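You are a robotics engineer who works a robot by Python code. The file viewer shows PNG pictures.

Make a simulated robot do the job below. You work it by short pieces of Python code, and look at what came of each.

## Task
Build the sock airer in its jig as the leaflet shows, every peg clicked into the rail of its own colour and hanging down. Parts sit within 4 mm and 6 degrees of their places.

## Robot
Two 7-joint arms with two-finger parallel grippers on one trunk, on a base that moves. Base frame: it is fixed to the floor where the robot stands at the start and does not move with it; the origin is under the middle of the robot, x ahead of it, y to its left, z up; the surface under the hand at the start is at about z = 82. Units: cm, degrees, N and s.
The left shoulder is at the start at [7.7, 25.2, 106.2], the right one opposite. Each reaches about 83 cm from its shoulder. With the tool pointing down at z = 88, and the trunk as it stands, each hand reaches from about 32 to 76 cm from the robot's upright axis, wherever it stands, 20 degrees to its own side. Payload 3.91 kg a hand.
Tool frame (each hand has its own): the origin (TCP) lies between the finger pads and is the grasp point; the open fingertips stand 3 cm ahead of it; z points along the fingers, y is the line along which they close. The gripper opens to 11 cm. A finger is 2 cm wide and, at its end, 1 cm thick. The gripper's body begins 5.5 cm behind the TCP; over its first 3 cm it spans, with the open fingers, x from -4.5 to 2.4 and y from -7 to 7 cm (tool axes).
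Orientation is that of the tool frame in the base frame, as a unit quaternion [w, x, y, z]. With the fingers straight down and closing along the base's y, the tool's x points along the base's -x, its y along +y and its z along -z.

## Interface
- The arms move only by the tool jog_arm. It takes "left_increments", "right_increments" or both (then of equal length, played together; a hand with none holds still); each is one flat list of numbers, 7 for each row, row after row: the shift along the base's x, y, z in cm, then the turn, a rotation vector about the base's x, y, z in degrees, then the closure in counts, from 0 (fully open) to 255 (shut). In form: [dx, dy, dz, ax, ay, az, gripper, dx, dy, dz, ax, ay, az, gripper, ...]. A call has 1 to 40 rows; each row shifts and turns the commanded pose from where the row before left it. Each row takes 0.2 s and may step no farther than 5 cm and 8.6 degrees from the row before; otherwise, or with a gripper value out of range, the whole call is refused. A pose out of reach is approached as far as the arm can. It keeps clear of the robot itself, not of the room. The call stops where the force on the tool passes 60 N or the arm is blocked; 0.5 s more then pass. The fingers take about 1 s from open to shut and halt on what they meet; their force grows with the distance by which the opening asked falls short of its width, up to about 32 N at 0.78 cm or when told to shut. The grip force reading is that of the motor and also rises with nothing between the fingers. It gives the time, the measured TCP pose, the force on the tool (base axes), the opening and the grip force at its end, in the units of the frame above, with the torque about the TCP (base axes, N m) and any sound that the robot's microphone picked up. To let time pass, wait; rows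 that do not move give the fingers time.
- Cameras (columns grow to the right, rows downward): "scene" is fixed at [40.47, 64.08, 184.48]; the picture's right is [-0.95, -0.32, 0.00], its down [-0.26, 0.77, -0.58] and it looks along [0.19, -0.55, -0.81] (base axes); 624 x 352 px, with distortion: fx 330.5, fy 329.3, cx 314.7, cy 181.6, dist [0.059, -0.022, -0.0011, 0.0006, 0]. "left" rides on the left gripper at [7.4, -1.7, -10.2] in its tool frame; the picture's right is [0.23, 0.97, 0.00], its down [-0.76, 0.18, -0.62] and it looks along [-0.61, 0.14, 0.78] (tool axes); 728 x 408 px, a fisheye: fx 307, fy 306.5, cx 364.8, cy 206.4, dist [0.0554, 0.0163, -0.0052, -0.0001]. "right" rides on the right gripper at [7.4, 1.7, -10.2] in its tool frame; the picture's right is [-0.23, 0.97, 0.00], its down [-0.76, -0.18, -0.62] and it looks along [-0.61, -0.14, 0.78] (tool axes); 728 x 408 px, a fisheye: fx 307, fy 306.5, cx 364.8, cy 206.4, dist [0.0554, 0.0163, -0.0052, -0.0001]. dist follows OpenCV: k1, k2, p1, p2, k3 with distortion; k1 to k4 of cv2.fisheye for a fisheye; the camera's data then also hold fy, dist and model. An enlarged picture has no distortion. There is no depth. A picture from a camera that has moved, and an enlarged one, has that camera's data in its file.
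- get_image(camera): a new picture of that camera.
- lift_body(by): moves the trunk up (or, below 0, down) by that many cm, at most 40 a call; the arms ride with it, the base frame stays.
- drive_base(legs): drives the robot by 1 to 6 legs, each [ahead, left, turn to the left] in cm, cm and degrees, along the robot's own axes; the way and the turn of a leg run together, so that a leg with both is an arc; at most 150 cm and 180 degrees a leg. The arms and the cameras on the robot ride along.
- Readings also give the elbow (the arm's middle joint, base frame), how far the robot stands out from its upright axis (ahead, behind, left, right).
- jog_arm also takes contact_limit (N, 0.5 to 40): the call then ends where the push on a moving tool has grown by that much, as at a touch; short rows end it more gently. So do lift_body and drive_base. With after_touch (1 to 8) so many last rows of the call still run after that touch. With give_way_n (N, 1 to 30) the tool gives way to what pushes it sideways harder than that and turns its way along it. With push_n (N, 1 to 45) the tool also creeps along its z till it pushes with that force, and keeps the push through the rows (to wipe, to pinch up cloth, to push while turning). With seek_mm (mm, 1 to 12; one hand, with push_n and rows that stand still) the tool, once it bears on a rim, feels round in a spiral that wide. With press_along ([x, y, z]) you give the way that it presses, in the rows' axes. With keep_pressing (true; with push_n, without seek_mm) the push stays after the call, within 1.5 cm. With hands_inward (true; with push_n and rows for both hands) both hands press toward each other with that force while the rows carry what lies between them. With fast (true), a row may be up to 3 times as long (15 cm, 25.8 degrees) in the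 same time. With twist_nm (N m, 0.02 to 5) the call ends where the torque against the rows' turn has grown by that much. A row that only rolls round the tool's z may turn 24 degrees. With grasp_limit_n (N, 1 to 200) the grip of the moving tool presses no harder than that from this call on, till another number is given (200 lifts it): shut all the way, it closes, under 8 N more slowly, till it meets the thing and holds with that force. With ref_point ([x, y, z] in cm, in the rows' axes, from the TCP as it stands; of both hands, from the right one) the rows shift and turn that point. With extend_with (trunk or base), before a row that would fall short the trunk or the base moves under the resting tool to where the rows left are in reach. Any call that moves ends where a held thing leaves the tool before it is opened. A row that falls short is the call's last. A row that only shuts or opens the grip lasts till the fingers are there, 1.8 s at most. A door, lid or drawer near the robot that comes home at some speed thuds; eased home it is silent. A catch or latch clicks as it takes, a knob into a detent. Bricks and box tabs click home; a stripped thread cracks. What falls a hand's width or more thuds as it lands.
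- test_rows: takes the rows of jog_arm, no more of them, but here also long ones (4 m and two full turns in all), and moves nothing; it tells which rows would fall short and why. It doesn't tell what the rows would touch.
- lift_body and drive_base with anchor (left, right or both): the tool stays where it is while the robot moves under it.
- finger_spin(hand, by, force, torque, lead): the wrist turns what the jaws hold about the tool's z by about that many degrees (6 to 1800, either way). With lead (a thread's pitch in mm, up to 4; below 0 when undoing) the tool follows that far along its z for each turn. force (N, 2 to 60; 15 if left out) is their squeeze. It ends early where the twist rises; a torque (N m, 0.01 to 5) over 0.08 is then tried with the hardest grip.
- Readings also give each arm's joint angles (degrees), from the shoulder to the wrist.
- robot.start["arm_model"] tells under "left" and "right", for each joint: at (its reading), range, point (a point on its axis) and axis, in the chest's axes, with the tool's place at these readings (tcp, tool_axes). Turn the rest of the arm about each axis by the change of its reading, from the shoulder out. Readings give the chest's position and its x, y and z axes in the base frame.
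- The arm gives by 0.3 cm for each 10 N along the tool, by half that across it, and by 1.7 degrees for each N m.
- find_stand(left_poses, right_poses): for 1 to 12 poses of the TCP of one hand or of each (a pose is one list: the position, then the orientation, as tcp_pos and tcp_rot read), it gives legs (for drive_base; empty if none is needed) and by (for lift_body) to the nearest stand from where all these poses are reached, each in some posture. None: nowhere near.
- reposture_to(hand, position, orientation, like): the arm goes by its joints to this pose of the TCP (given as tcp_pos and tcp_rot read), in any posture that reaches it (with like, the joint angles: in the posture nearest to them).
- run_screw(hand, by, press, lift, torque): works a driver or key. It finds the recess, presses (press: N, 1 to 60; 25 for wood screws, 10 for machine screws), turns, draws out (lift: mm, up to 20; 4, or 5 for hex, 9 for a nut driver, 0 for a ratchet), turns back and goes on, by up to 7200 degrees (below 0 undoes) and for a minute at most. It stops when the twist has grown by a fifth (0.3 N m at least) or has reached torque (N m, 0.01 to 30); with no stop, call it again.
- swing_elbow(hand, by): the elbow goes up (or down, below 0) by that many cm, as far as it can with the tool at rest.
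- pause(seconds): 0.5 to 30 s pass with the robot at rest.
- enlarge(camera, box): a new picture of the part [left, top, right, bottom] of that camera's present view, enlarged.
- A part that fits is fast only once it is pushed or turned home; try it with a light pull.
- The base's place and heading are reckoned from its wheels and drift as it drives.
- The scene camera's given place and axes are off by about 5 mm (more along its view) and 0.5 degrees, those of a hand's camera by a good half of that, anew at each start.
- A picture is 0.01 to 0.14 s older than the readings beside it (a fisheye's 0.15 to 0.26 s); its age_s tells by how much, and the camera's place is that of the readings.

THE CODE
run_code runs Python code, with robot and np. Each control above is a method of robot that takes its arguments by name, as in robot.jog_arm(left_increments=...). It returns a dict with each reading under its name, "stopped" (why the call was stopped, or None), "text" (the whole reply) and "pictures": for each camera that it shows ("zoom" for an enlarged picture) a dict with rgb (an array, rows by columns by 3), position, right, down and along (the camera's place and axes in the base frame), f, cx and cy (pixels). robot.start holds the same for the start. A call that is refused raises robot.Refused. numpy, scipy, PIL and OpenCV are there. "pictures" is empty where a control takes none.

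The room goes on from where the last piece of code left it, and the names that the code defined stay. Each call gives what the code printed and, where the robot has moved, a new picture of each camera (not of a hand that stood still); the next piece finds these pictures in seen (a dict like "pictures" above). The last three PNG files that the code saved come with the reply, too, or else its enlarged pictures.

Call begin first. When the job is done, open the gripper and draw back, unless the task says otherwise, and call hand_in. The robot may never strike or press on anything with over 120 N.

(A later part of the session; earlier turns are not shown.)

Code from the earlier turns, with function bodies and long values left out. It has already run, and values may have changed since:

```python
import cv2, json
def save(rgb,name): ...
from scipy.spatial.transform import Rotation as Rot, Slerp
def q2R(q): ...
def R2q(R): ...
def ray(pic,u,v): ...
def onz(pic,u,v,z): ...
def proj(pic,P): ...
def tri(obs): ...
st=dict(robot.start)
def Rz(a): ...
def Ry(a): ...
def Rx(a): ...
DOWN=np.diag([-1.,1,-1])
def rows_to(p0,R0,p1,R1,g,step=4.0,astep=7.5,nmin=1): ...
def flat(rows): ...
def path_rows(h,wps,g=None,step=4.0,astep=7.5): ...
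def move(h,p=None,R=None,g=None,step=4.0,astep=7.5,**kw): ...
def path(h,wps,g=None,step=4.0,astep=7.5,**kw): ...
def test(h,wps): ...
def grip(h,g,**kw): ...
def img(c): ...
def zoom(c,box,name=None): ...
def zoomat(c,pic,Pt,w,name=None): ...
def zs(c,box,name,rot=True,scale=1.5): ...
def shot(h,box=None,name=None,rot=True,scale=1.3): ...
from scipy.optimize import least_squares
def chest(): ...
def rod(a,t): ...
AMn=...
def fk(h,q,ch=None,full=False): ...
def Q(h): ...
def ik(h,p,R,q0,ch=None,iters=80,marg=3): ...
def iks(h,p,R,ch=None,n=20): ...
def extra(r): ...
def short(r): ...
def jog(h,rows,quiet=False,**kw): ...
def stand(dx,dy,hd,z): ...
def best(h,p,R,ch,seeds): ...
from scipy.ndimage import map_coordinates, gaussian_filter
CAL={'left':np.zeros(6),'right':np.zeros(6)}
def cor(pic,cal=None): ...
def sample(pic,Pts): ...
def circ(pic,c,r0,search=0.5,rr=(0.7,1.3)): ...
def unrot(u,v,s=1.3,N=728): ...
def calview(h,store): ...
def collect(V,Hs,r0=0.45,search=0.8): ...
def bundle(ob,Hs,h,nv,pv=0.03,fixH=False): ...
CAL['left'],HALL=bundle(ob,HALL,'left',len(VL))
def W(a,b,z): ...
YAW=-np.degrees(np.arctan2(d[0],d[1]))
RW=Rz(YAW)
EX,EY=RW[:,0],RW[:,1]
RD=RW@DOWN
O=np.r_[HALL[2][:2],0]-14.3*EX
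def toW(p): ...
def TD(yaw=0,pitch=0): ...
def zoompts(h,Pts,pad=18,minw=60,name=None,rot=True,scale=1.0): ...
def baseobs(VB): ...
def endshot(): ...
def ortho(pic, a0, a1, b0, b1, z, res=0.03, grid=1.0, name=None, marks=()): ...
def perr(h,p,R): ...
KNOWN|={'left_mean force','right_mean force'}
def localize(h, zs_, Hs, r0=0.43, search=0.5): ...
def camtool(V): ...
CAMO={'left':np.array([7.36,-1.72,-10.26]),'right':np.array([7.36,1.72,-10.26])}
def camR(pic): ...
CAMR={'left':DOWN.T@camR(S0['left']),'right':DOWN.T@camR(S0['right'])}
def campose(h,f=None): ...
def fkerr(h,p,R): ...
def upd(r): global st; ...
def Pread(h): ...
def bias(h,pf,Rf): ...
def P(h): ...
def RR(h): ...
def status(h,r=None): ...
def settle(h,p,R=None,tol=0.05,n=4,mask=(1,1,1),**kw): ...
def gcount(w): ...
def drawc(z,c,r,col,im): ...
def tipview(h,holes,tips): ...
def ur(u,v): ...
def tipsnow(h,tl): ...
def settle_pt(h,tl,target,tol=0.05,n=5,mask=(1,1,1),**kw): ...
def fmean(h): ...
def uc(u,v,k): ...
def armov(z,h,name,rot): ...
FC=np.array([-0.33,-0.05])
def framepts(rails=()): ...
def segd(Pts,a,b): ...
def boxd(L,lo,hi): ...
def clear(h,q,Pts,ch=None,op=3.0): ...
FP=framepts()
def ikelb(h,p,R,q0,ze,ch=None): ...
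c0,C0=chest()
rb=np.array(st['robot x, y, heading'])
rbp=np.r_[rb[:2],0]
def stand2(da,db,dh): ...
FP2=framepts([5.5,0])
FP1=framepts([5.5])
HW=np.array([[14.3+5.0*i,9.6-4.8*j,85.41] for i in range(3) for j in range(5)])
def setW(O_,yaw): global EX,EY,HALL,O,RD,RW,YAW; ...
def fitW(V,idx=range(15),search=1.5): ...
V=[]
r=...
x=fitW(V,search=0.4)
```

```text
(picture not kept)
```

```python
def cor(pic,cal=None):
    if 'hand' not in pic: return pic
    h=pic['hand']; c=CAL[h] if cal is None else cal
    tR=pic['tR']; D=tR@Rot.from_rotvec(c[3:6],degrees=True).as_matrix()@tR.T
    o=dict(pic); o['position']=(1-WF)*np.array(pic['position'])+WF*(pic['tp']+tR@CAMO[h])+tR@c[:3]
    for k in('right','down','along'): o[k]=D@np.array(pic[k])
    return o
CAMO={'left':np.array([7.37,-1.72,-10.28]),'right':np.array([7.37,1.72,-10.28])}
for WF in (0,0.5,1.0): fitW(V,search=0.4)
WF=0.55
PV=[]
for p,R in [(W(21,27,101),TD(-90)),(W(14,29,100),TD(-90)),(W(3,30,100),TD(-90)),(W(2,33,100),TD(0)),(W(16,33,100),TD(0))]:
    r=move('left',p,R,g=0,quiet=True); upd(robot.pause(seconds=0.5)); print(toW(P('left')),clear('left',Q('left'),framepts(),op=11))
    PV.append([shot('left',[220,0,520,200]),shot('left')])
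ims=[ortho(PV[i][0],-8,24,20,40,89.8,0.04,grid=2) for i in (1,2,3)]
save(np.hstack(ims),'a.png')
```

```text
n 63 shift [-0.01 -0.    0.01  0.  ] rms 0.07085047036336373
n 62 shift [ 0.01  0.01  0.03 -0.02] rms 0.05058561815700399
n 62 shift [ 0.04  0.02  0.03 -0.03] rms 0.054647114485119636
[ 21.24  27.1  100.96] (11.3, 'body', 17.0)
[ 13.77  28.96 100.2 ] (10.2, 'body', 14.6)
[ 3.06 30.16 99.93] (11.4, 'body', 14.1)
[ 1.91 32.73 99.89] (11.1, 'fing', 16.3)
[ 16.1   33.19 100.  ] (13.5, 'fing', 18.6)
at 278 s; pictures: scene, left, a.png
```

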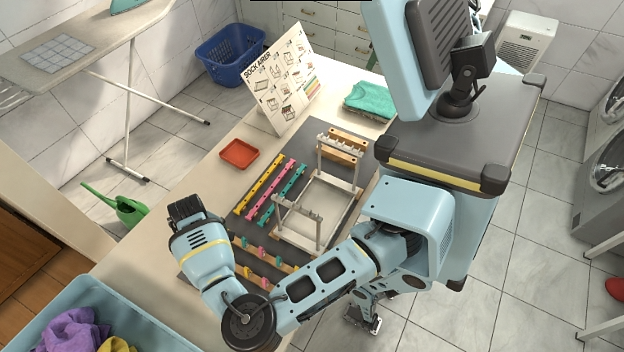

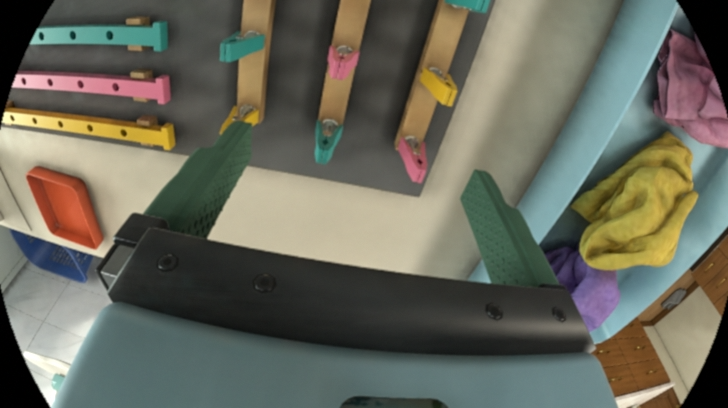

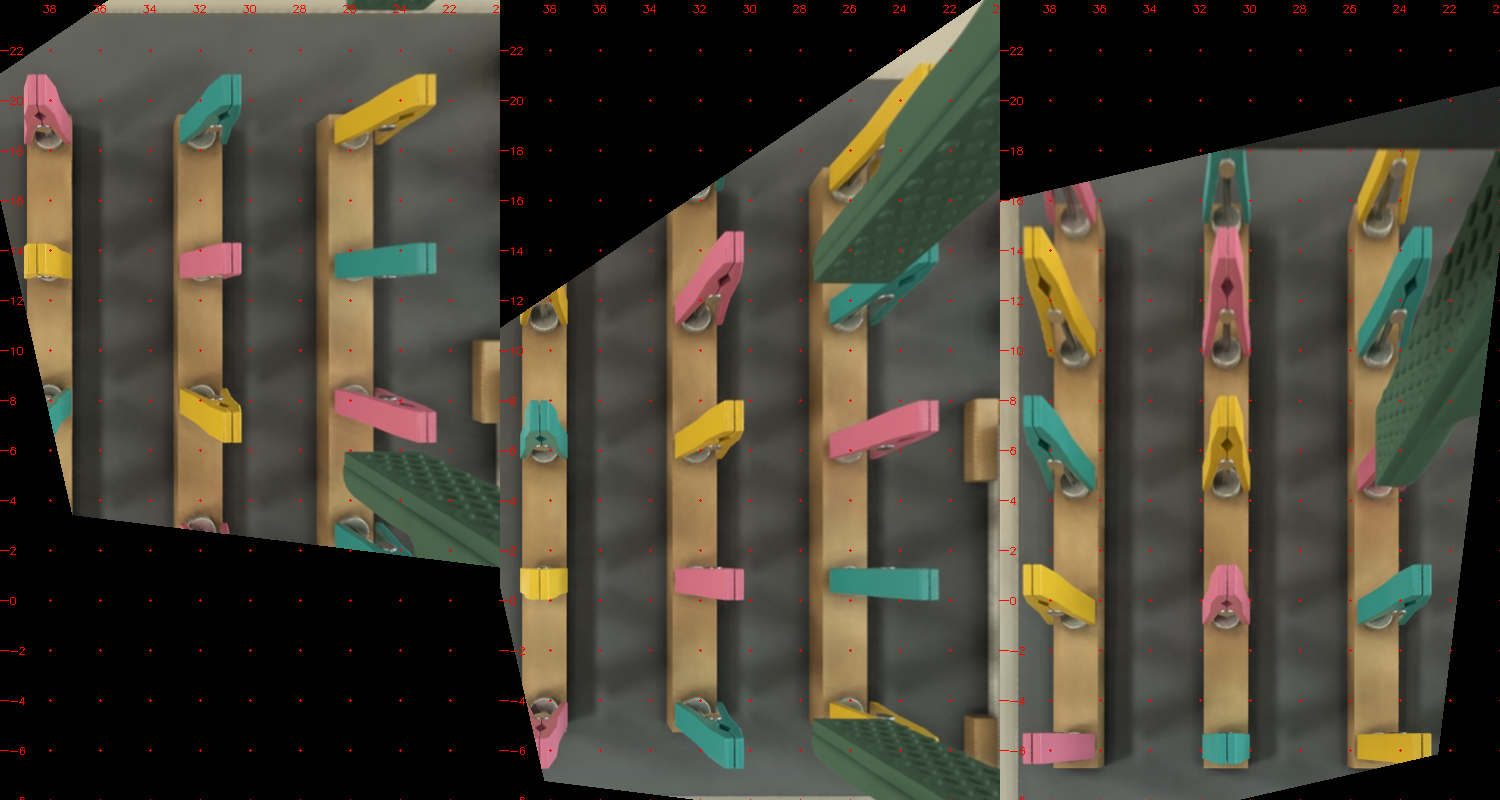

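```python
PA0,PB0=7.17,30.9
def pegW(s,i): return (PA0+6.5*(i-2),PB0+7.5*(s-1))
COL=[['y','t','p','t','y'],['t','p','y','p','t'],['p','y','t','y','p']]
rows=[]
for vi,lst in ((0,[(0,3),(0,4),(1,3),(1,4)]),(1,[(0,2),(0,3),(1,2),(1,4)]),(2,[(0,1),(1,0),(1,1),(2,1)]),(3,[(0,1),(1,0),(1,2),(2,2)]),(4,[(0,3),(1,3),(1,4),(2,4)])):
    ims=[]
    for s,i in lst:
        a,b=pegW(s,i); im=ortho(PV[vi][0],a-1.2,a+1.2,b-1.2,b+1.2,90.45,0.012,grid=0)[:200,:200].copy()
        cv2.rectangle(im,(100-33,100-50),(100+33,100+50),(255,255,255),1); cv2.line(im,(100,30),(100,45),(255,255,255),1); ims.append(im)
    rows.append(np.vstack(ims))
save(np.hstack(rows),'a.png')
```

```text
at 278 s; pictures: a.png
```

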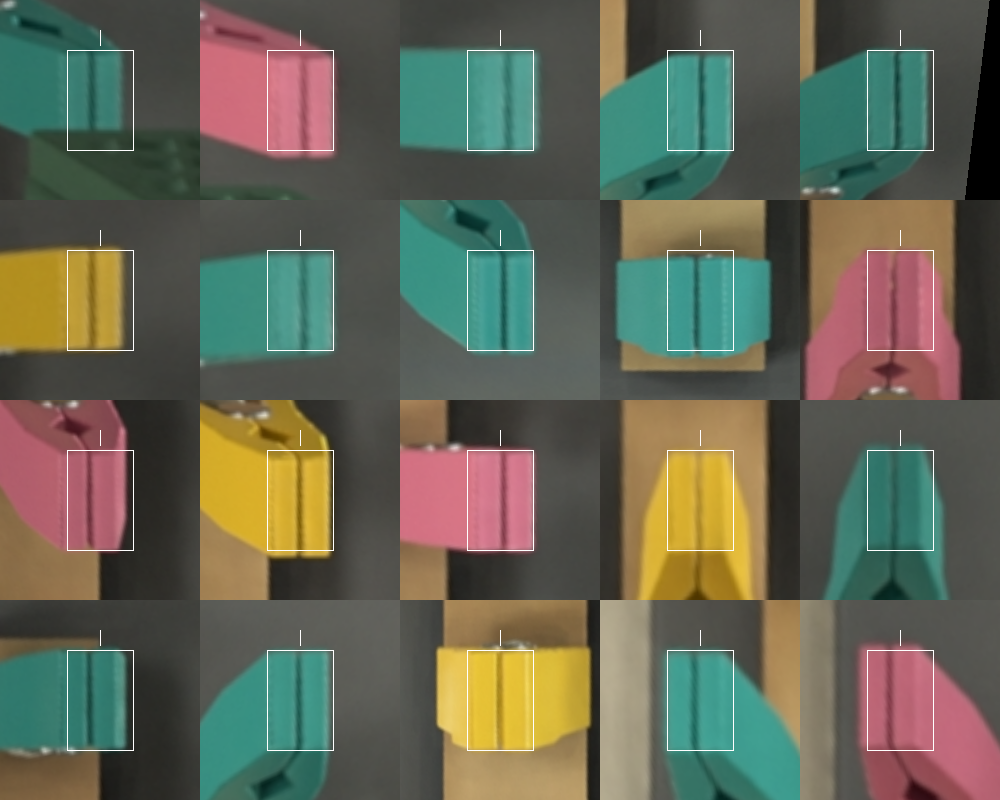

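```python
PB0=30.93
RP=TD(-90); FP=framepts(); G35=gcount(3.4)
def cl(h='left'): return toW(st[h+'_elbow']),clear(h,Q(h),FP,op=st[h+'_opening'])
move('left',W(19,24,100),RP,g=G35,quiet=True); print(cl())
move('left',W(17,9.6,100),RP,quiet=True); print(cl())
r=upd(robot.swing_elbow(hand='left',by=10)); status('left',r); print(cl())
for p in (W(14.3,9.6,99),W(14.3,9.6,96),W(14.3,9.6,93.5)):
    move('left',p,RP,step=2,contact_limit=6); print(cl())
    if cl()[1][0]<2.0: break
```

```text
(array([ -5.96,  41.8 , 120.24]), (7.3, 'body', 13.5))
(array([ -0.17,  35.36, 119.62]), (3.1, 'body', 7.7))
left t=284 w=[ 16.63   9.6  100.11] z=[-0.  0. -1.] y=[ 1.  0. -0.] F=[ 0.31  0.56 -0.1 ] T=[-0.02 -0.01 -0.01] op=3.47 gf=0.1 q=[112, 39, -115, 102, 95, -71, -27]
(array([  0.59,  34.28, 128.96]), (3.0, 'body', 9.8))
left t=285 w=[14.44  9.44 99.08] z=[ 0. -0. -1.] y=[ 1.   -0.01  0.  ] F=[ 0.27  0.76 -0.1 ] T=[0.02 0.02 0.02] op=3.47 gf=0.1 q=[111, 40, -116, 107, 92, -70, -24]
(array([  0.15,  34.66, 128.36]), (0.8, 'body', 7.8))
at 285 s; pictures: scene, left
```

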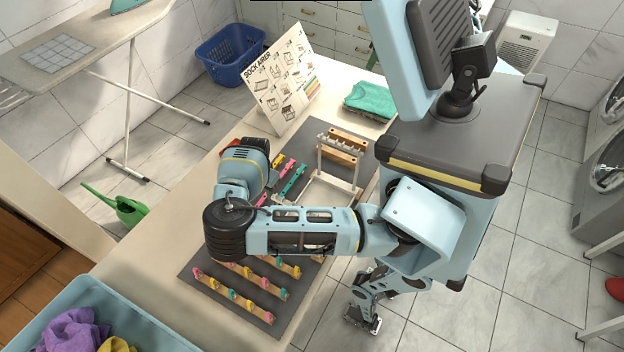

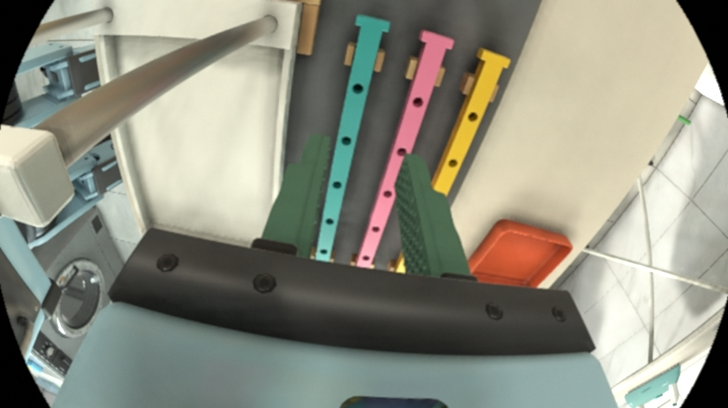

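```python
for p in (W(14.4,9.6,95),W(14.3,9.6,91.5)):
    r=move('left',p,RP,step=2,contact_limit=5); print(cl())
    if r['stopped']: break
zr=zoompts('right',np.array([P('left')+[0,0,5],P('left')+[0,0,30]]),pad=30,name='a.png')
path('left',[(W(16.5,9.6,94),RP),(W(17.5,9.6,100),RP),(W(17.5,24,100),RP)],quiet=True); print(cl())
a,b=pegW(0,3)
move('left',W(a,b,96),RP,quiet=True); print(cl())
move('left',W(a,b,91.25),RP,step=1.5,contact_limit=4,quiet=True); settle('left',W(a,b,91.25),RP); status('left'); print(cl())
z=shot('left',[290,90,440,240],'b.png',scale=1)
```

```text
left t=287 w=[14.3   9.66 94.88] z=[ 0.01  0.   -1.  ] y=[1.   0.   0.01] F=[0.64 0.42 0.6 ] T=[-0.01 -0.01  0.  ] op=3.47 gf=0.1 q=[108, 39, -118, 106, 88, -66, -22]
(array([  0.88,  34.29, 126.51]), (0.6, 'body', 4.5))
left t=289 w=[14.41  9.65 91.46] z=[-0.01  0.   -1.  ] y=[ 1.    0.   -0.01] F=[ 0.48 -0.42  0.8 ] T=[ 0.01 -0.02 -0.01] op=3.47 gf=0.1 q=[104, 38, -119, 102, 86, -63, -22]
(array([  1.72,  33.94, 124.77]), (1.6, 'body', 2.2))
(array([ -5.73,  42.03, 128.06]), (6.4, 'body', 13.2))
(array([ -7.14,  43.33, 126.62]), (4.7, 'body', 8.3))
left t=297 w=[13.7  23.34 91.24] z=[-0. -0. -1.] y=[ 1.   -0.01 -0.  ] F=[-0.34 -0.37  0.1 ] T=[ 0.02 -0.03 -0.03] op=3.47 gf=0.1 q=[105, 57, -122, 104, 85, -62, -40]
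(array([ -5.86,  42.42, 124.49]), (4.9, 'body', 5.9))
at 297 s; pictures: scene, left, a.png, b.png
```

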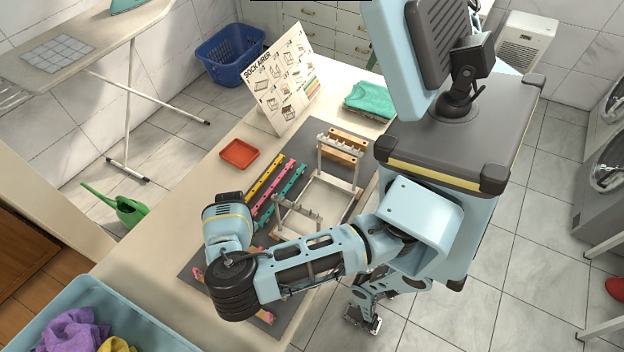

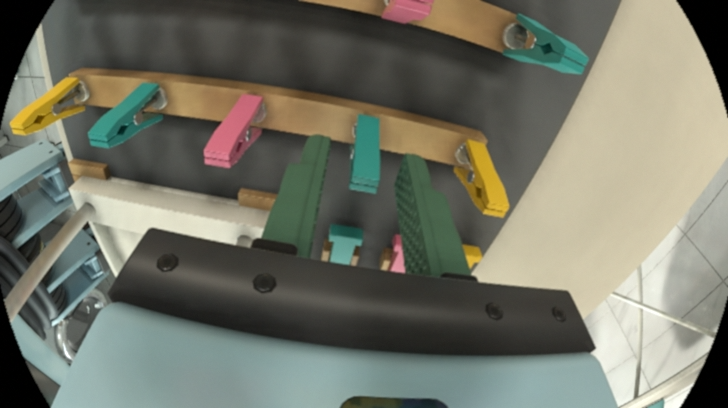

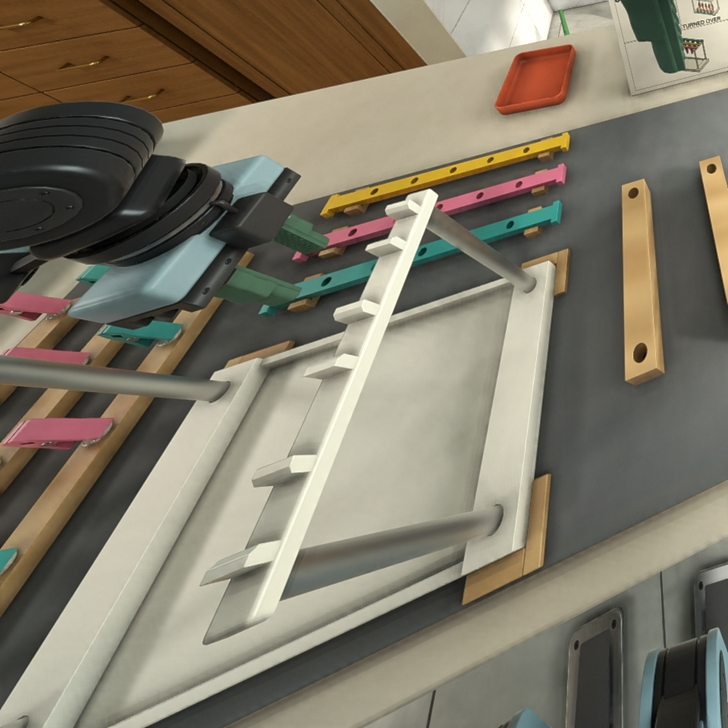

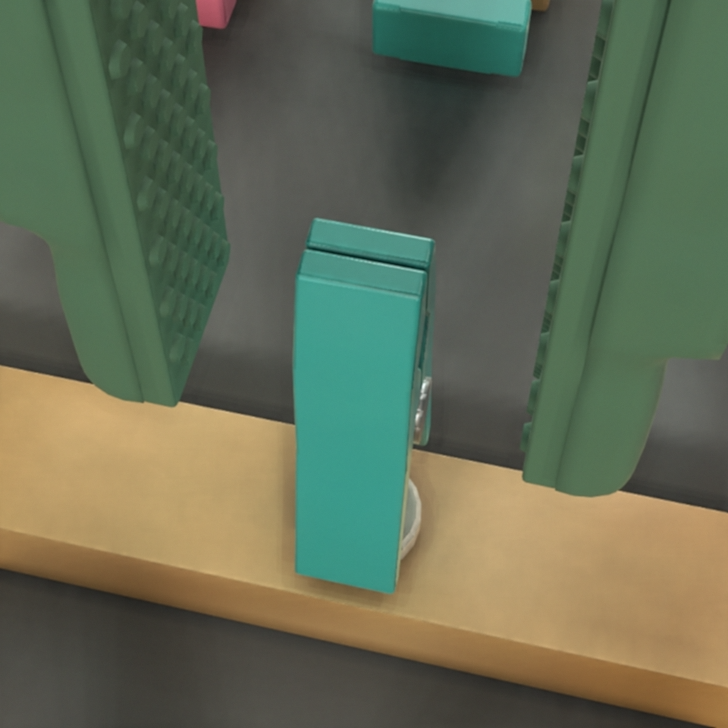

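```python
grip('left',255); print(fmean('left')); status('left')
gP=(P('left'),RR('left'))
a,b=pegW(0,3)
stem=gP[1].T@(W(a,b,84.5)-gP[0]); print(stem)
z0=shot('left',[290,90,440,240])
r=jog('left',[[0,0,0.5,0,0,0,255]]*4+[[0,0,2,0,0,0,255]]*2,contact_limit=10); print(fmean('left'))
z1=shot('left',[290,90,440,240]); ref_in=z1
zh=zoompts('left',np.array([W(a,b,85.4)]),pad=30)
f=circ(zh,W(a,b,85.4),0.43); print(f and (toW(f['P']),f['r'],f['rms']),a,b)
save(np.hstack([z0['rgb'][::-1,::-1],z1['rgb'][::-1,::-1]]),'a.png')
```

```text
left t=298 w=[13.65 23.47 91.25] z=[-0. -0. -1.] y=[ 1. -0. -0.] F=[ 1.17 -0.3   0.3 ] T=[ 0.02  0.02 -0.03] op=1.08 gf=31.4 q=[105, 57, -122, 104, 85, -62, -40]
[ 0.34 -0.05 -0.12]
left t=298 w=[13.6  23.47 91.2 ] z=[-0. -0. -1.] y=[ 1. -0. -0.] F=[0.06 0.21 0.5 ] T=[0.03 0.02 0.  ] op=1.08 gf=32.0 q=[105, 57, -122, 104, 85, -62, -40]
[-0.03  0.09  6.7 ]
left t=301 w=[13.72 23.42 97.29] z=[-0. -0. -1.] y=[ 1.   -0.01 -0.  ] F=[-0.18 -0.13 -0.7 ] T=[-0.01  0.02 -0.04] op=1.08 gf=32.3 q=[112, 60, -120, 108, 90, -69, -41]
[-0.11 -0.28 -0.15]
(array([13.66, 23.63, 85.4 ]), np.float64(0.4646991821269396), np.float64(0.0012433518073470262)) 13.67 23.43
at 302 s; pictures: scene, left, a.png
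```

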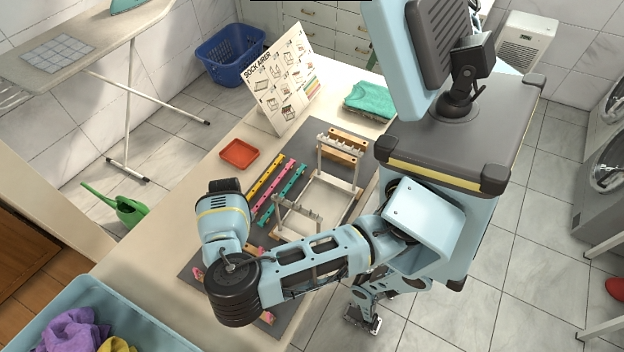

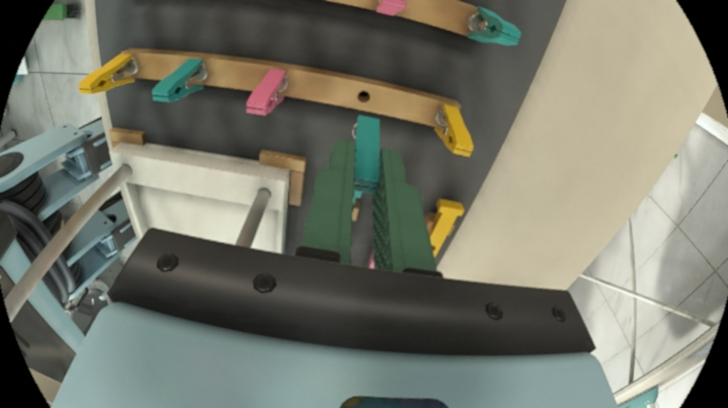

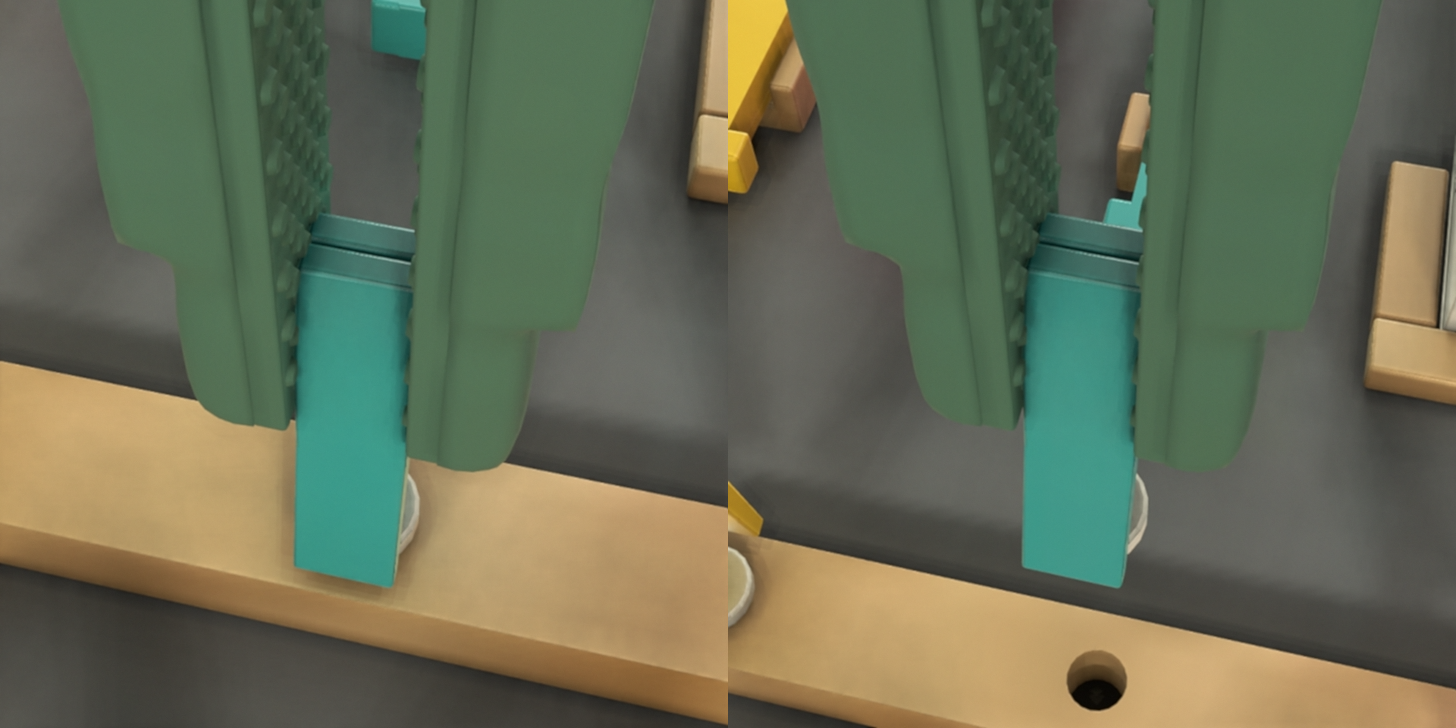

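```python
def intool(z,u,v,zt):
    o,d=ray(cor(z),u,v); 
    h=z['hand']; Rc=camR(z)@CAMR[h].T; dd=Rot.from_rotvec(CAL[h][3:],degrees=True).as_matrix()@(Rc.T@ray(z,u,v)[1]); oo=CAMO[h]+CAL[h][:3]
    return oo+dd*(zt-oo[2])/dd[2]
print(intool(z1,*ur(362,251),0.77),intool(z1,*ur(344,577),5.9))
FREE=set(range(15))
def visdelta(h,tl,idx=None,verbose=False):
    global WF
    upd(robot.pause(seconds=0.5)); old=WF; WF=1.0
    idx=sorted(FREE) if idx is None else idx
    zs_=[shot(h,[250,0,560,190])]
    Hs=HALL[idx]; ob=collect([zs_],Hs,0.43,0.4); pt=P(h)+RR(h)@tl
    if len(ob)==0: WF=old; return np.zeros(3),0,zs_[0]
    def res(x):
        out=[]
        for vi,z,j,uv,f in ob:
            pc=cor(z); D=Rot.from_rotvec(x[3:],degrees=True).as_matrix()
            pc['position']=pt+x[:3]+D@(pc['position']-pt)
            for k in('right','down','along'): pc[k]=D@pc[k]
            out.append((proj(pc,Hs[j])[0]-uv)*np.linalg.norm(Hs[j]-pc['position'])/pc['f']/0.012)
        return np.r_[np.concatenate(out),x[:2]/0.15,x[2]/0.08,x[3:]/0.15]
    f=least_squares(res,np.zeros(6),loss='soft_l1'); WF=old
    if verbose: print('   vis',[idx[o[2]] for o in ob],RW.T@f.x[:3],f.x[3:],'rms',np.sqrt(np.mean(f.fun[:-6]**2))*0.012)
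    return f.x[:3],len(ob),zs_[0]
stem=np.array([stem[0],0.0,7.2])
def to_hole(j):
    ha,hb,hz=HW[j]; a,b,z=toW(P('left'))
    path('left',[(W(a,b,100),RP),(W(max(a,18),max(min(b,27),23),100),RP),(W(max(ha,18),18,100),RP),(W(max(ha,16.5),hb,99),RP),(W(max(ha,16.5),hb,95),RP)],quiet=True)
to_hole(4); print(cl())
r=move('left',W(14.3,-9.6,93.8),RP,step=1.5,contact_limit=4); print(cl())
d,n,z=visdelta('left',stem,verbose=True)
print(settle_pt('left',stem,HALL[4]+[0,0,0.7]-d,tol=0.04)); 
d,n,z=visdelta('left',stem,verbose=True); print(toW(P('left')+RR('left')@stem+d))
save(z['rgb'][::-1,::-1],'a.png')
```

```text
[-0.09  0.07  0.77] [1.04 0.03 5.9 ]
(array([  5.93,  17.73, 124.89]), (3.0, 'body', 6.8))
left t=306 w=[14.28 -9.85 93.71] z=[ 0.  0. -1.] y=[ 1. -0.  0.] F=[-0.09  0.49 -0.3 ] T=[ 0.02 -0.03  0.  ] op=1.08 gf=32.0 q=[103, 8, -114, 86, 94, -67, -11]
(array([  6.04,  17.34, 124.47]), (0.5, 'body', 4.0))
   vis [3, 4, 7, 8, 9, 13, 14] [-0.02  0.03 -0.03] [-0.05 -0.09  0.  ] rms 0.004198691753716771
[-0.04 -0.02 -0.1 ]
   vis [2, 3, 7, 8, 9, 13, 14] [-0.1  -0.08 -0.07] [-0.02 -0.03 -0.1 ] rms 0.003673527568170886
[14.33 -9.66 86.1 ]
at 309 s; pictures: scene, left, a.png
```

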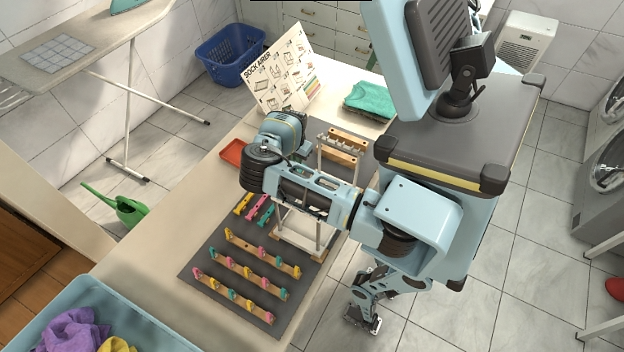

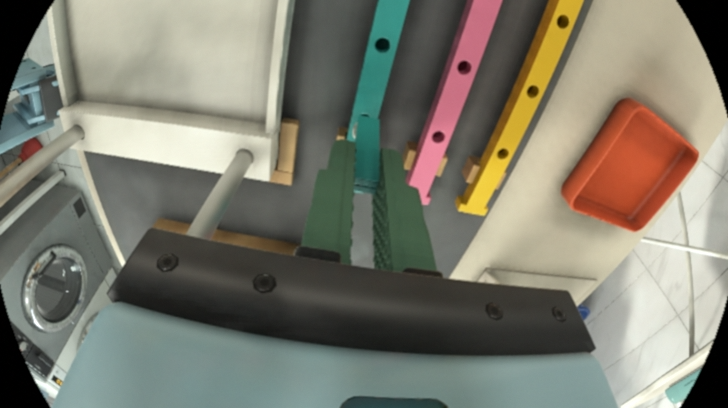

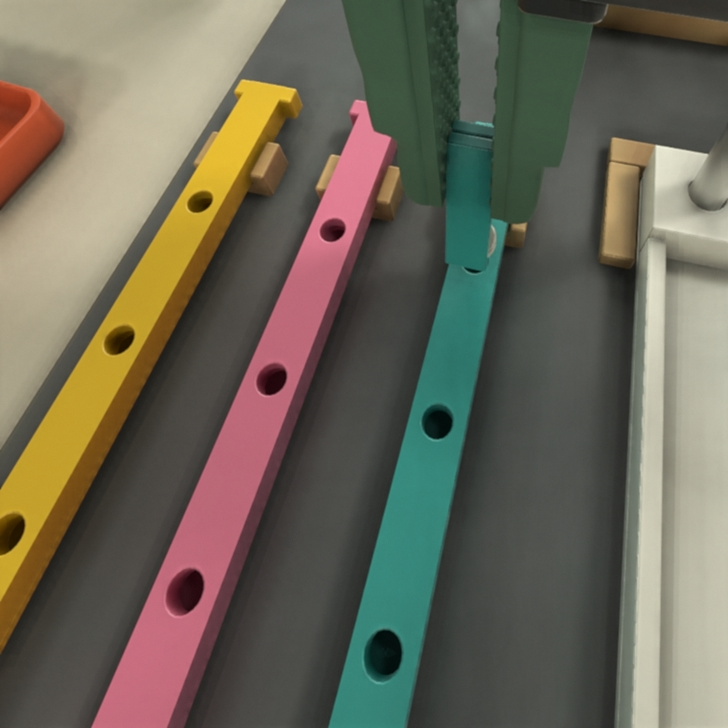

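```python
stem=np.array([-0.07,0.04,7.2])
for k in range(3):
    e=HALL[4]+[0,0,0.4]-(P('left')+RR('left')@stem+d); print(RW.T@e)
    if np.linalg.norm(e[:2])<0.05: break
    jog('left',[list(e*0.85)+[0,0,0,255]],quiet=True)
    d,n,z=visdelta('left',stem,verbose=True)
r=jog('left',[[0,0,-0.15,0,0,0,255]]*14,contact_limit=6); print(fmean('left'),toW(P('left')+RR('left')@stem))
z=shot('left',[290,90,440,240],'a.png',scale=1)
```

```text
[-0.07  0.1  -0.28]
   vis [2, 3, 7, 8, 9, 13, 14] [-0.05 -0.01 -0.04] [-0.02 -0.03  0.05] rms 0.0035517329702553966
[-0.03 -0.   -0.08]
left t=312 w=[14.25 -9.51 92.35] z=[ 0.  0. -1.] y=[ 1. -0.  0.] F=[1.08 0.19 0.3 ] T=[ 0.01 -0.01 -0.04] op=1.08 gf=31.9 q=[101, 9, -114, 86, 92, -66, -11]
   STOP: stopped in row 8 (left hand): the force on the tool changed by as much as was asked; the commanded pose now lies on the row's line, as far along as the tool got
   >> stopped in row 8 (left hand): the force on the tool changed by as much as was asked; the commanded pose now lies on the row's line, as far along as the tool got
[-0.26  0.02 -0.38] [14.32 -9.55 85.11]
at 313 s; pictures: scene, left, a.png
```

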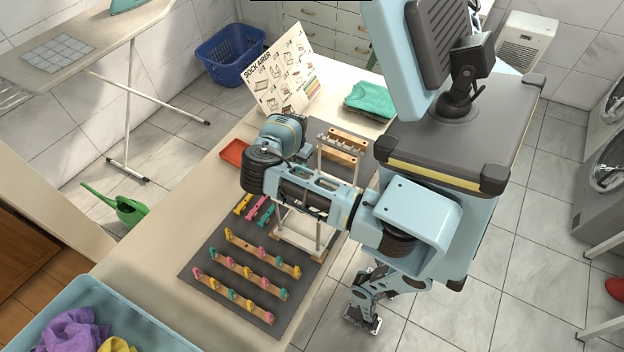

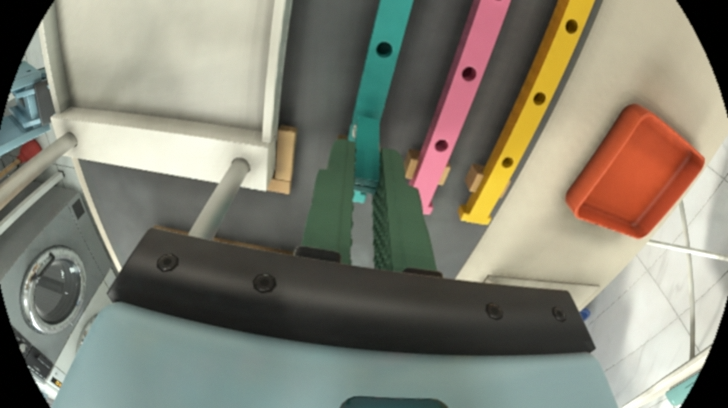

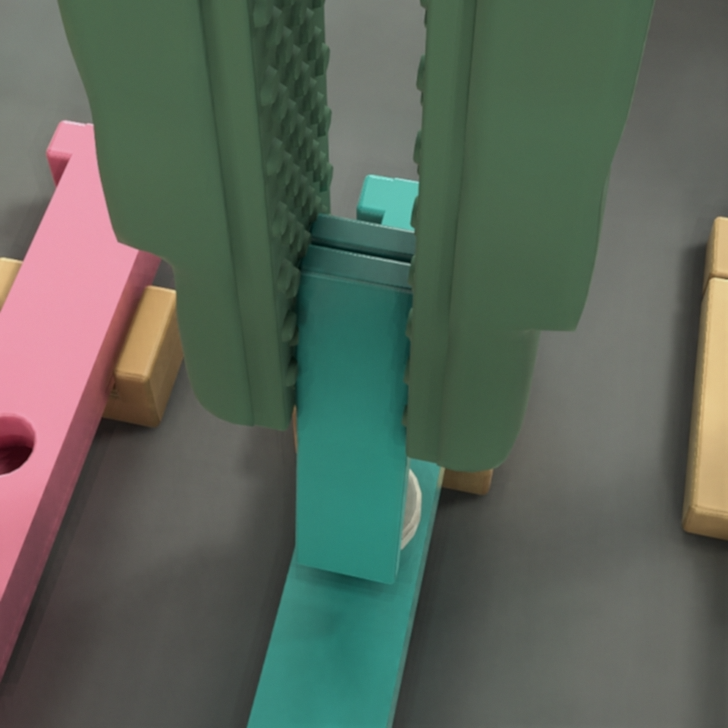

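```python
r=jog('left',[[0,0,-0.1,0,0,0,255]]*14,contact_limit=14); print(fmean('left'),toW(P('left')+RR('left')@stem))
z=shot('left',[290,90,440,240],'a.png',scale=1)
```

```text
left t=316 w=[14.28 -9.6  91.89] z=[ 0.01  0.01 -1.  ] y=[ 1.   -0.    0.01] F=[ 0.41 -0.03 -0.1 ] T=[0.02 0.05 0.01] op=1.08 gf=32.4 q=[101, 8, -114, 85, 92, -66, -10]
   STOP: stopped in row 12 (left hand): the force on the tool changed by as much as was asked; the commanded pose now lies on the row's line, as far along as the tool got
   >> heard: snap
   >> stopped in row 12 (left hand): the force on the tool changed by as much as was asked; the commanded pose now lies on the row's line, as far along as the tool got
[-0.34  0.28  0.21] [14.32 -9.63 84.67]
at 316 s; pictures: scene, left, a.png
```

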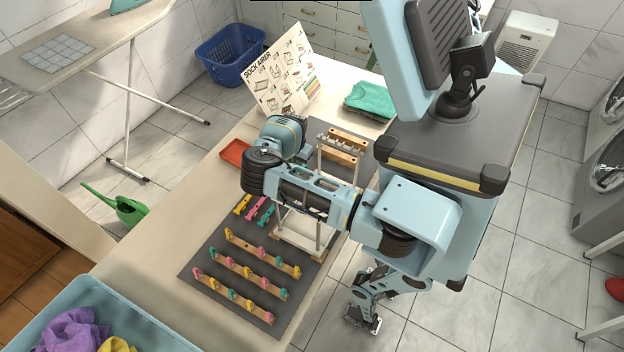

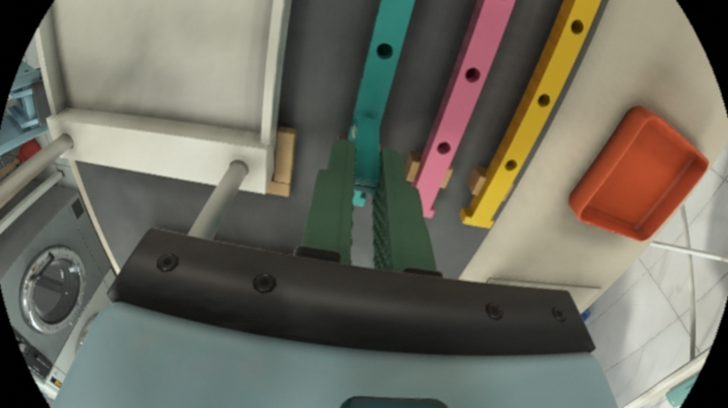

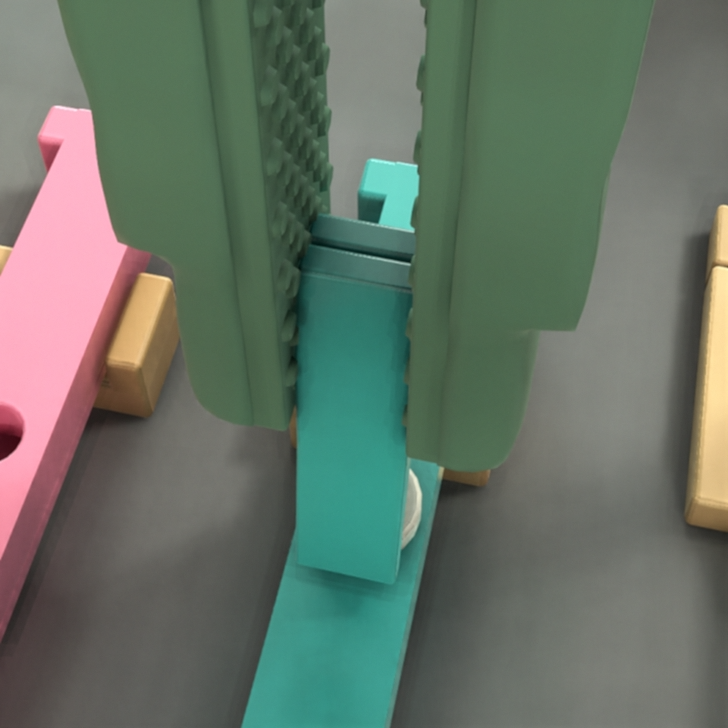

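```python
class Halt(Exception): pass
def ok(r,allow=False):
    if short(r) or (r['stopped'] and not allow): raise Halt('stopped/short')
    return r
def guard(h='left',lim=0.3):
    c=clear(h,Q(h),FP,op=st[h+'_opening'])
    if c[0]<lim: raise Halt('clearance %s'%(c,))
    return c
def elbow_up(zmin=127.0):
    ez=st['left_elbow'][2]
    if ez<zmin-0.7:
        r=upd(robot.swing_elbow(hand='left',by=float(zmin+0.7-ez))); extra(r)
def release_peg():
    jog('left',[[0,0,0,0,0,0,G35]],quiet=True)
    a,b,z=toW(P('left'))
    ok(path('left',[(W(a,b,z+3.0),RP),(W(max(a,17),b,z+4.5),RP),(W(max(a,18),b,100),RP)],quiet=True))
def slit(z,zt):
    h='left'; xs=np.arange(-0.35,0.35,0.005); Rc=camR(z)@CAMR[h].T
    pc=dict(z); D=Rot.from_rotvec(CAL[h][3:],degrees=True).as_matrix(); pc['position']=CAMO[h]+CAL[h][:3]
    for k in('right','down','along'): pc[k]=D@Rc.T@np.array(z[k])
    X,Y=np.meshgrid(xs,np.linspace(-0.2,0.35,12),indexing='ij'); A=sample(pc,np.stack([X,Y,0*X+zt],-1)).mean((1,2))
    return xs[gaussian_filter(A,2).argmin()]
def pick_peg(s,i):
    global stem,gP,zin
    a,b=pegW(s,i); a0,b0,_=toW(P('left'))
    wps=[(W(max(a0,18),24,100),RP)] if b0<22 else []
    ok(path('left',wps+[(W(a,b,100),RP),(W(a,b,95.5),RP)],g=G35,quiet=True)); guard()
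    settle('left',W(a,b,95.5),RP,tol=0.2,n=2)
    ok(move('left',W(a,b,91.25),RP,step=1.5,contact_limit=4,quiet=True)); settle('left',W(a,b,91.25),RP,tol=0.06,n=4); guard()
    jog('left',[[0,0,0,0,0,0,255]],quiet=True); F=fmean('left'); op=st['left_opening']
    gP=(P('left'),RR('left')); s0=gP[1].T@(W(a,b,84.05)-gP[0]); top=gP[1].T@(W(a,b,90.45)-gP[0])
    if not 0.9<op<1.3: raise Halt('opening %s'%op)
    ok(jog('left',[[0,0,0.6,0,0,0,255]]*3+[[0,0,2.3,0,0,0,255]]*3,quiet=True)); upd(robot.pause(seconds=0.5))
    zin=shot('left',[290,90,440,240]); xs=slit(zin,top[2])
    stem=np.array([0.5*(s0[0]-0.04)+0.5*(xs+0.02+s0[0]-top[0]),0.04,s0[2]])
    print(f'peg {s},{i} {COL[s][i]} op={op} F={F} fk={s0} slit={xs:.2f} stem={stem}')
    if abs(xs-top[0])>0.25: raise Halt('peg moved in grip')
def put_peg(j):
    ha,hb,hz=HW[j]; a,b,z=toW(P('left'))
    ok(path('left',[(W(max(a,18),max(min(b,27),23),100),RP),(W(max(ha,18),18,100),RP),(W(max(ha,17),hb,99),RP)],quiet=True))
    if j<10: elbow_up(128.0 if j in(0,1,5) else 125)
    ok(move('left',W(max(ha,16.5),hb,95),RP,quiet=True)); guard()
    ok(move('left',W(ha,hb,93.8),RP,step=1.5,contact_limit=4,quiet=True)); c=guard(lim=0.2)
    for k in range(5):
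        d,n,z=visdelta('left',stem); e=HALL[j]+[0,0,0.5]-(P('left')+RR('left')@stem+d)
        if k and np.linalg.norm(e[:2])<0.06: break
        ok(jog('left',[list(e*0.85)+[0,0,0,255]],quiet=True))
    print(f'hole {j} n={n} tries={k} err={RW.T@e} clear={c}')
    r=jog('left',[[0,0,-0.15,0,0,0,255]]*5+[[0,0,-0.1,0,0,0,255]]*16,contact_limit=14,quiet=True)
    heard=r.get('heard',''); F=fmean('left'); tip=toW(P('left')+RR('left')@stem); print('   tip',tip,'F',F,'heard',heard)
    if 'snap' not in str(heard): raise Halt('no snap')
    FREE.discard(j)
def extra(r):
    if r.get('stopped'): print('   STOP:',r['stopped'][:75])
    for ln in r['text'].split('\n'):
        k=ln.split(':')[0]
        if k not in KNOWN and 'joints allow' not in k and not ln.startswith('stopped in'): print('   >>',ln[:260])
FREE.discard(4)
print(slit(ref_in,0.77))
release_peg(); z=shot('left',[250,0,560,190],'a.png',scale=1)
pick_peg(1,4); put_peg(3)
save(np.hstack([zin['rgb'][::-2,::-2],shot('left',[290,90,440,240])['rgb'][::-2,::-2]]),'b.png')
```

```text
-0.09499999999999975
peg 1,4 t op=1.08 F=[0.25 0.06 0.61] fk=[ 0.03 -0.07  7.22] slit=-0.06 stem=[-0.    0.04  7.22]
hole 3 n=7 tries=2 err=[ 0.01  0.   -0.05] clear=(3.5, 'body', 6.5)
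   STOP: stopped in row 10 (left hand): the force on the tool changed by as much as 
   tip [14.54 -4.79 85.45] F [ 0.2  -0.43  1.65] heard 
Traceback (most recent call last):
  File "code58", line 62, in <module>
    pick_peg(1,4); put_peg(3)
                   ~~~~~~~^^^
  File "code58", line 52, in put_peg
    if 'snap' not in str(heard): raise Halt('no snap')
                                 ^^^^^^^^^^^^^^^^^^^^^
Halt: no snap
at 339 s; pictures: scene, left, a.png
```

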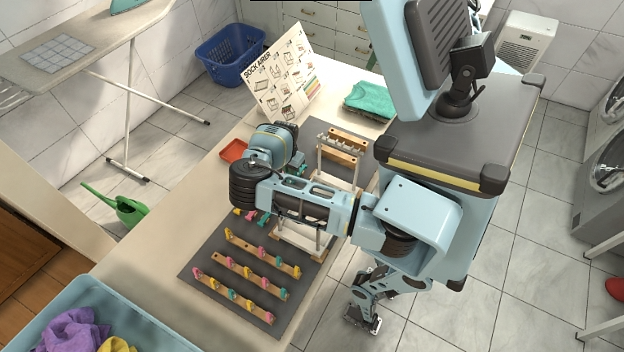

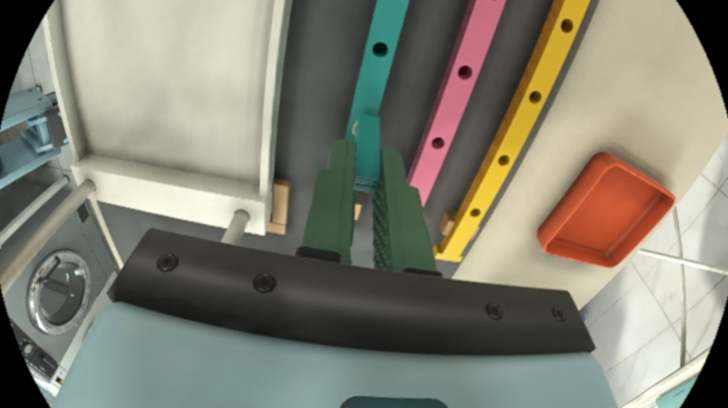

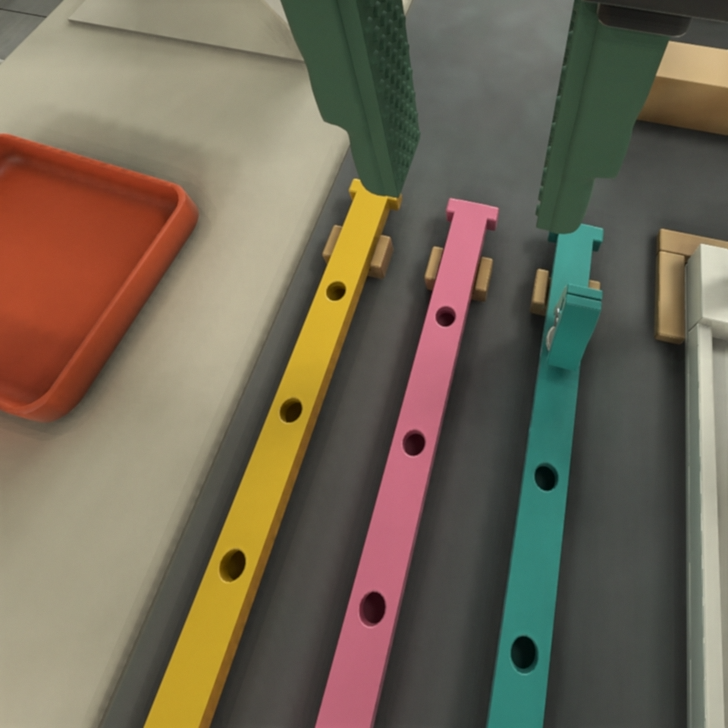

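```python
def tipw(d=0): return toW(P('left')+RR('left')@stem+d)
def insert(j):
    tgt=HW[j].copy(); off=np.zeros(2)
    for att in range(6):
        for k in range(5):
            d,n,z=visdelta('left',stem); e=tgt+[off[0],off[1],0.22]-tipw(d)
            if np.linalg.norm(e[:2])<0.06 and e[2]<0.14 and e[2]>-0.2: break
            ok(jog('left',[list(RW@e*0.85)+[0,0,0,255]],quiet=True))
        r=jog('left',[[0,0,-0.1,0,0,0,255]]*8,contact_limit=4,quiet=True)
        upd(robot.pause(seconds=0.5)); t=tipw(d)
        print(f'  hole {j} att {att} n={n} k={k} e={e} -> tip {t}',r.get('heard',''))
        if 'snap' in str(r.get('heard','')): break
        if t[2]<tgt[2]-0.17:
            r=jog('left',[[0,0,-0.1,0,0,0,255]]*14,contact_limit=14,quiet=True)
            if 'snap' in str(r.get('heard','')): break
            print('   pressed, no snap',tipw(d)); raise Halt('no snap')
        off=np.clip(-(t[:2]-tgt[:2])*0.4,-0.1,0.1)
        jog('left',[[0,0,0.25,0,0,0,255]],quiet=True)
    else: raise Halt('not in')
    F=fmean('left'); print('   SNAP tip',tipw(d),'F',F); FREE.discard(j)
z=shot('left',[290,90,440,240]); print(slit(z,0.77),slit(zin,0.77))
insert(3)
save(np.hstack([zin['rgb'][::-2,::-2],z['rgb'][::-2,::-2],shot('left',[290,90,440,240])['rgb'][::-2,::-2]]),'b.png')
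```

```text
-0.029999999999999694 -0.02499999999999969
   STOP: stopped in row 6 (left hand): the force on the tool changed by as much as w
  hole 3 att 0 n=7 k=1 e=[0.02 0.   0.04] -> tip [14.36 -4.82 85.25] 
   STOP: stopped in row 14 (left hand): the force on the tool changed by as much as 
   >> heard: snap
   SNAP tip [14.3  -4.77 84.65] F [-0.   -0.21 -0.46]
at 347 s; pictures: scene, left, b.png
```

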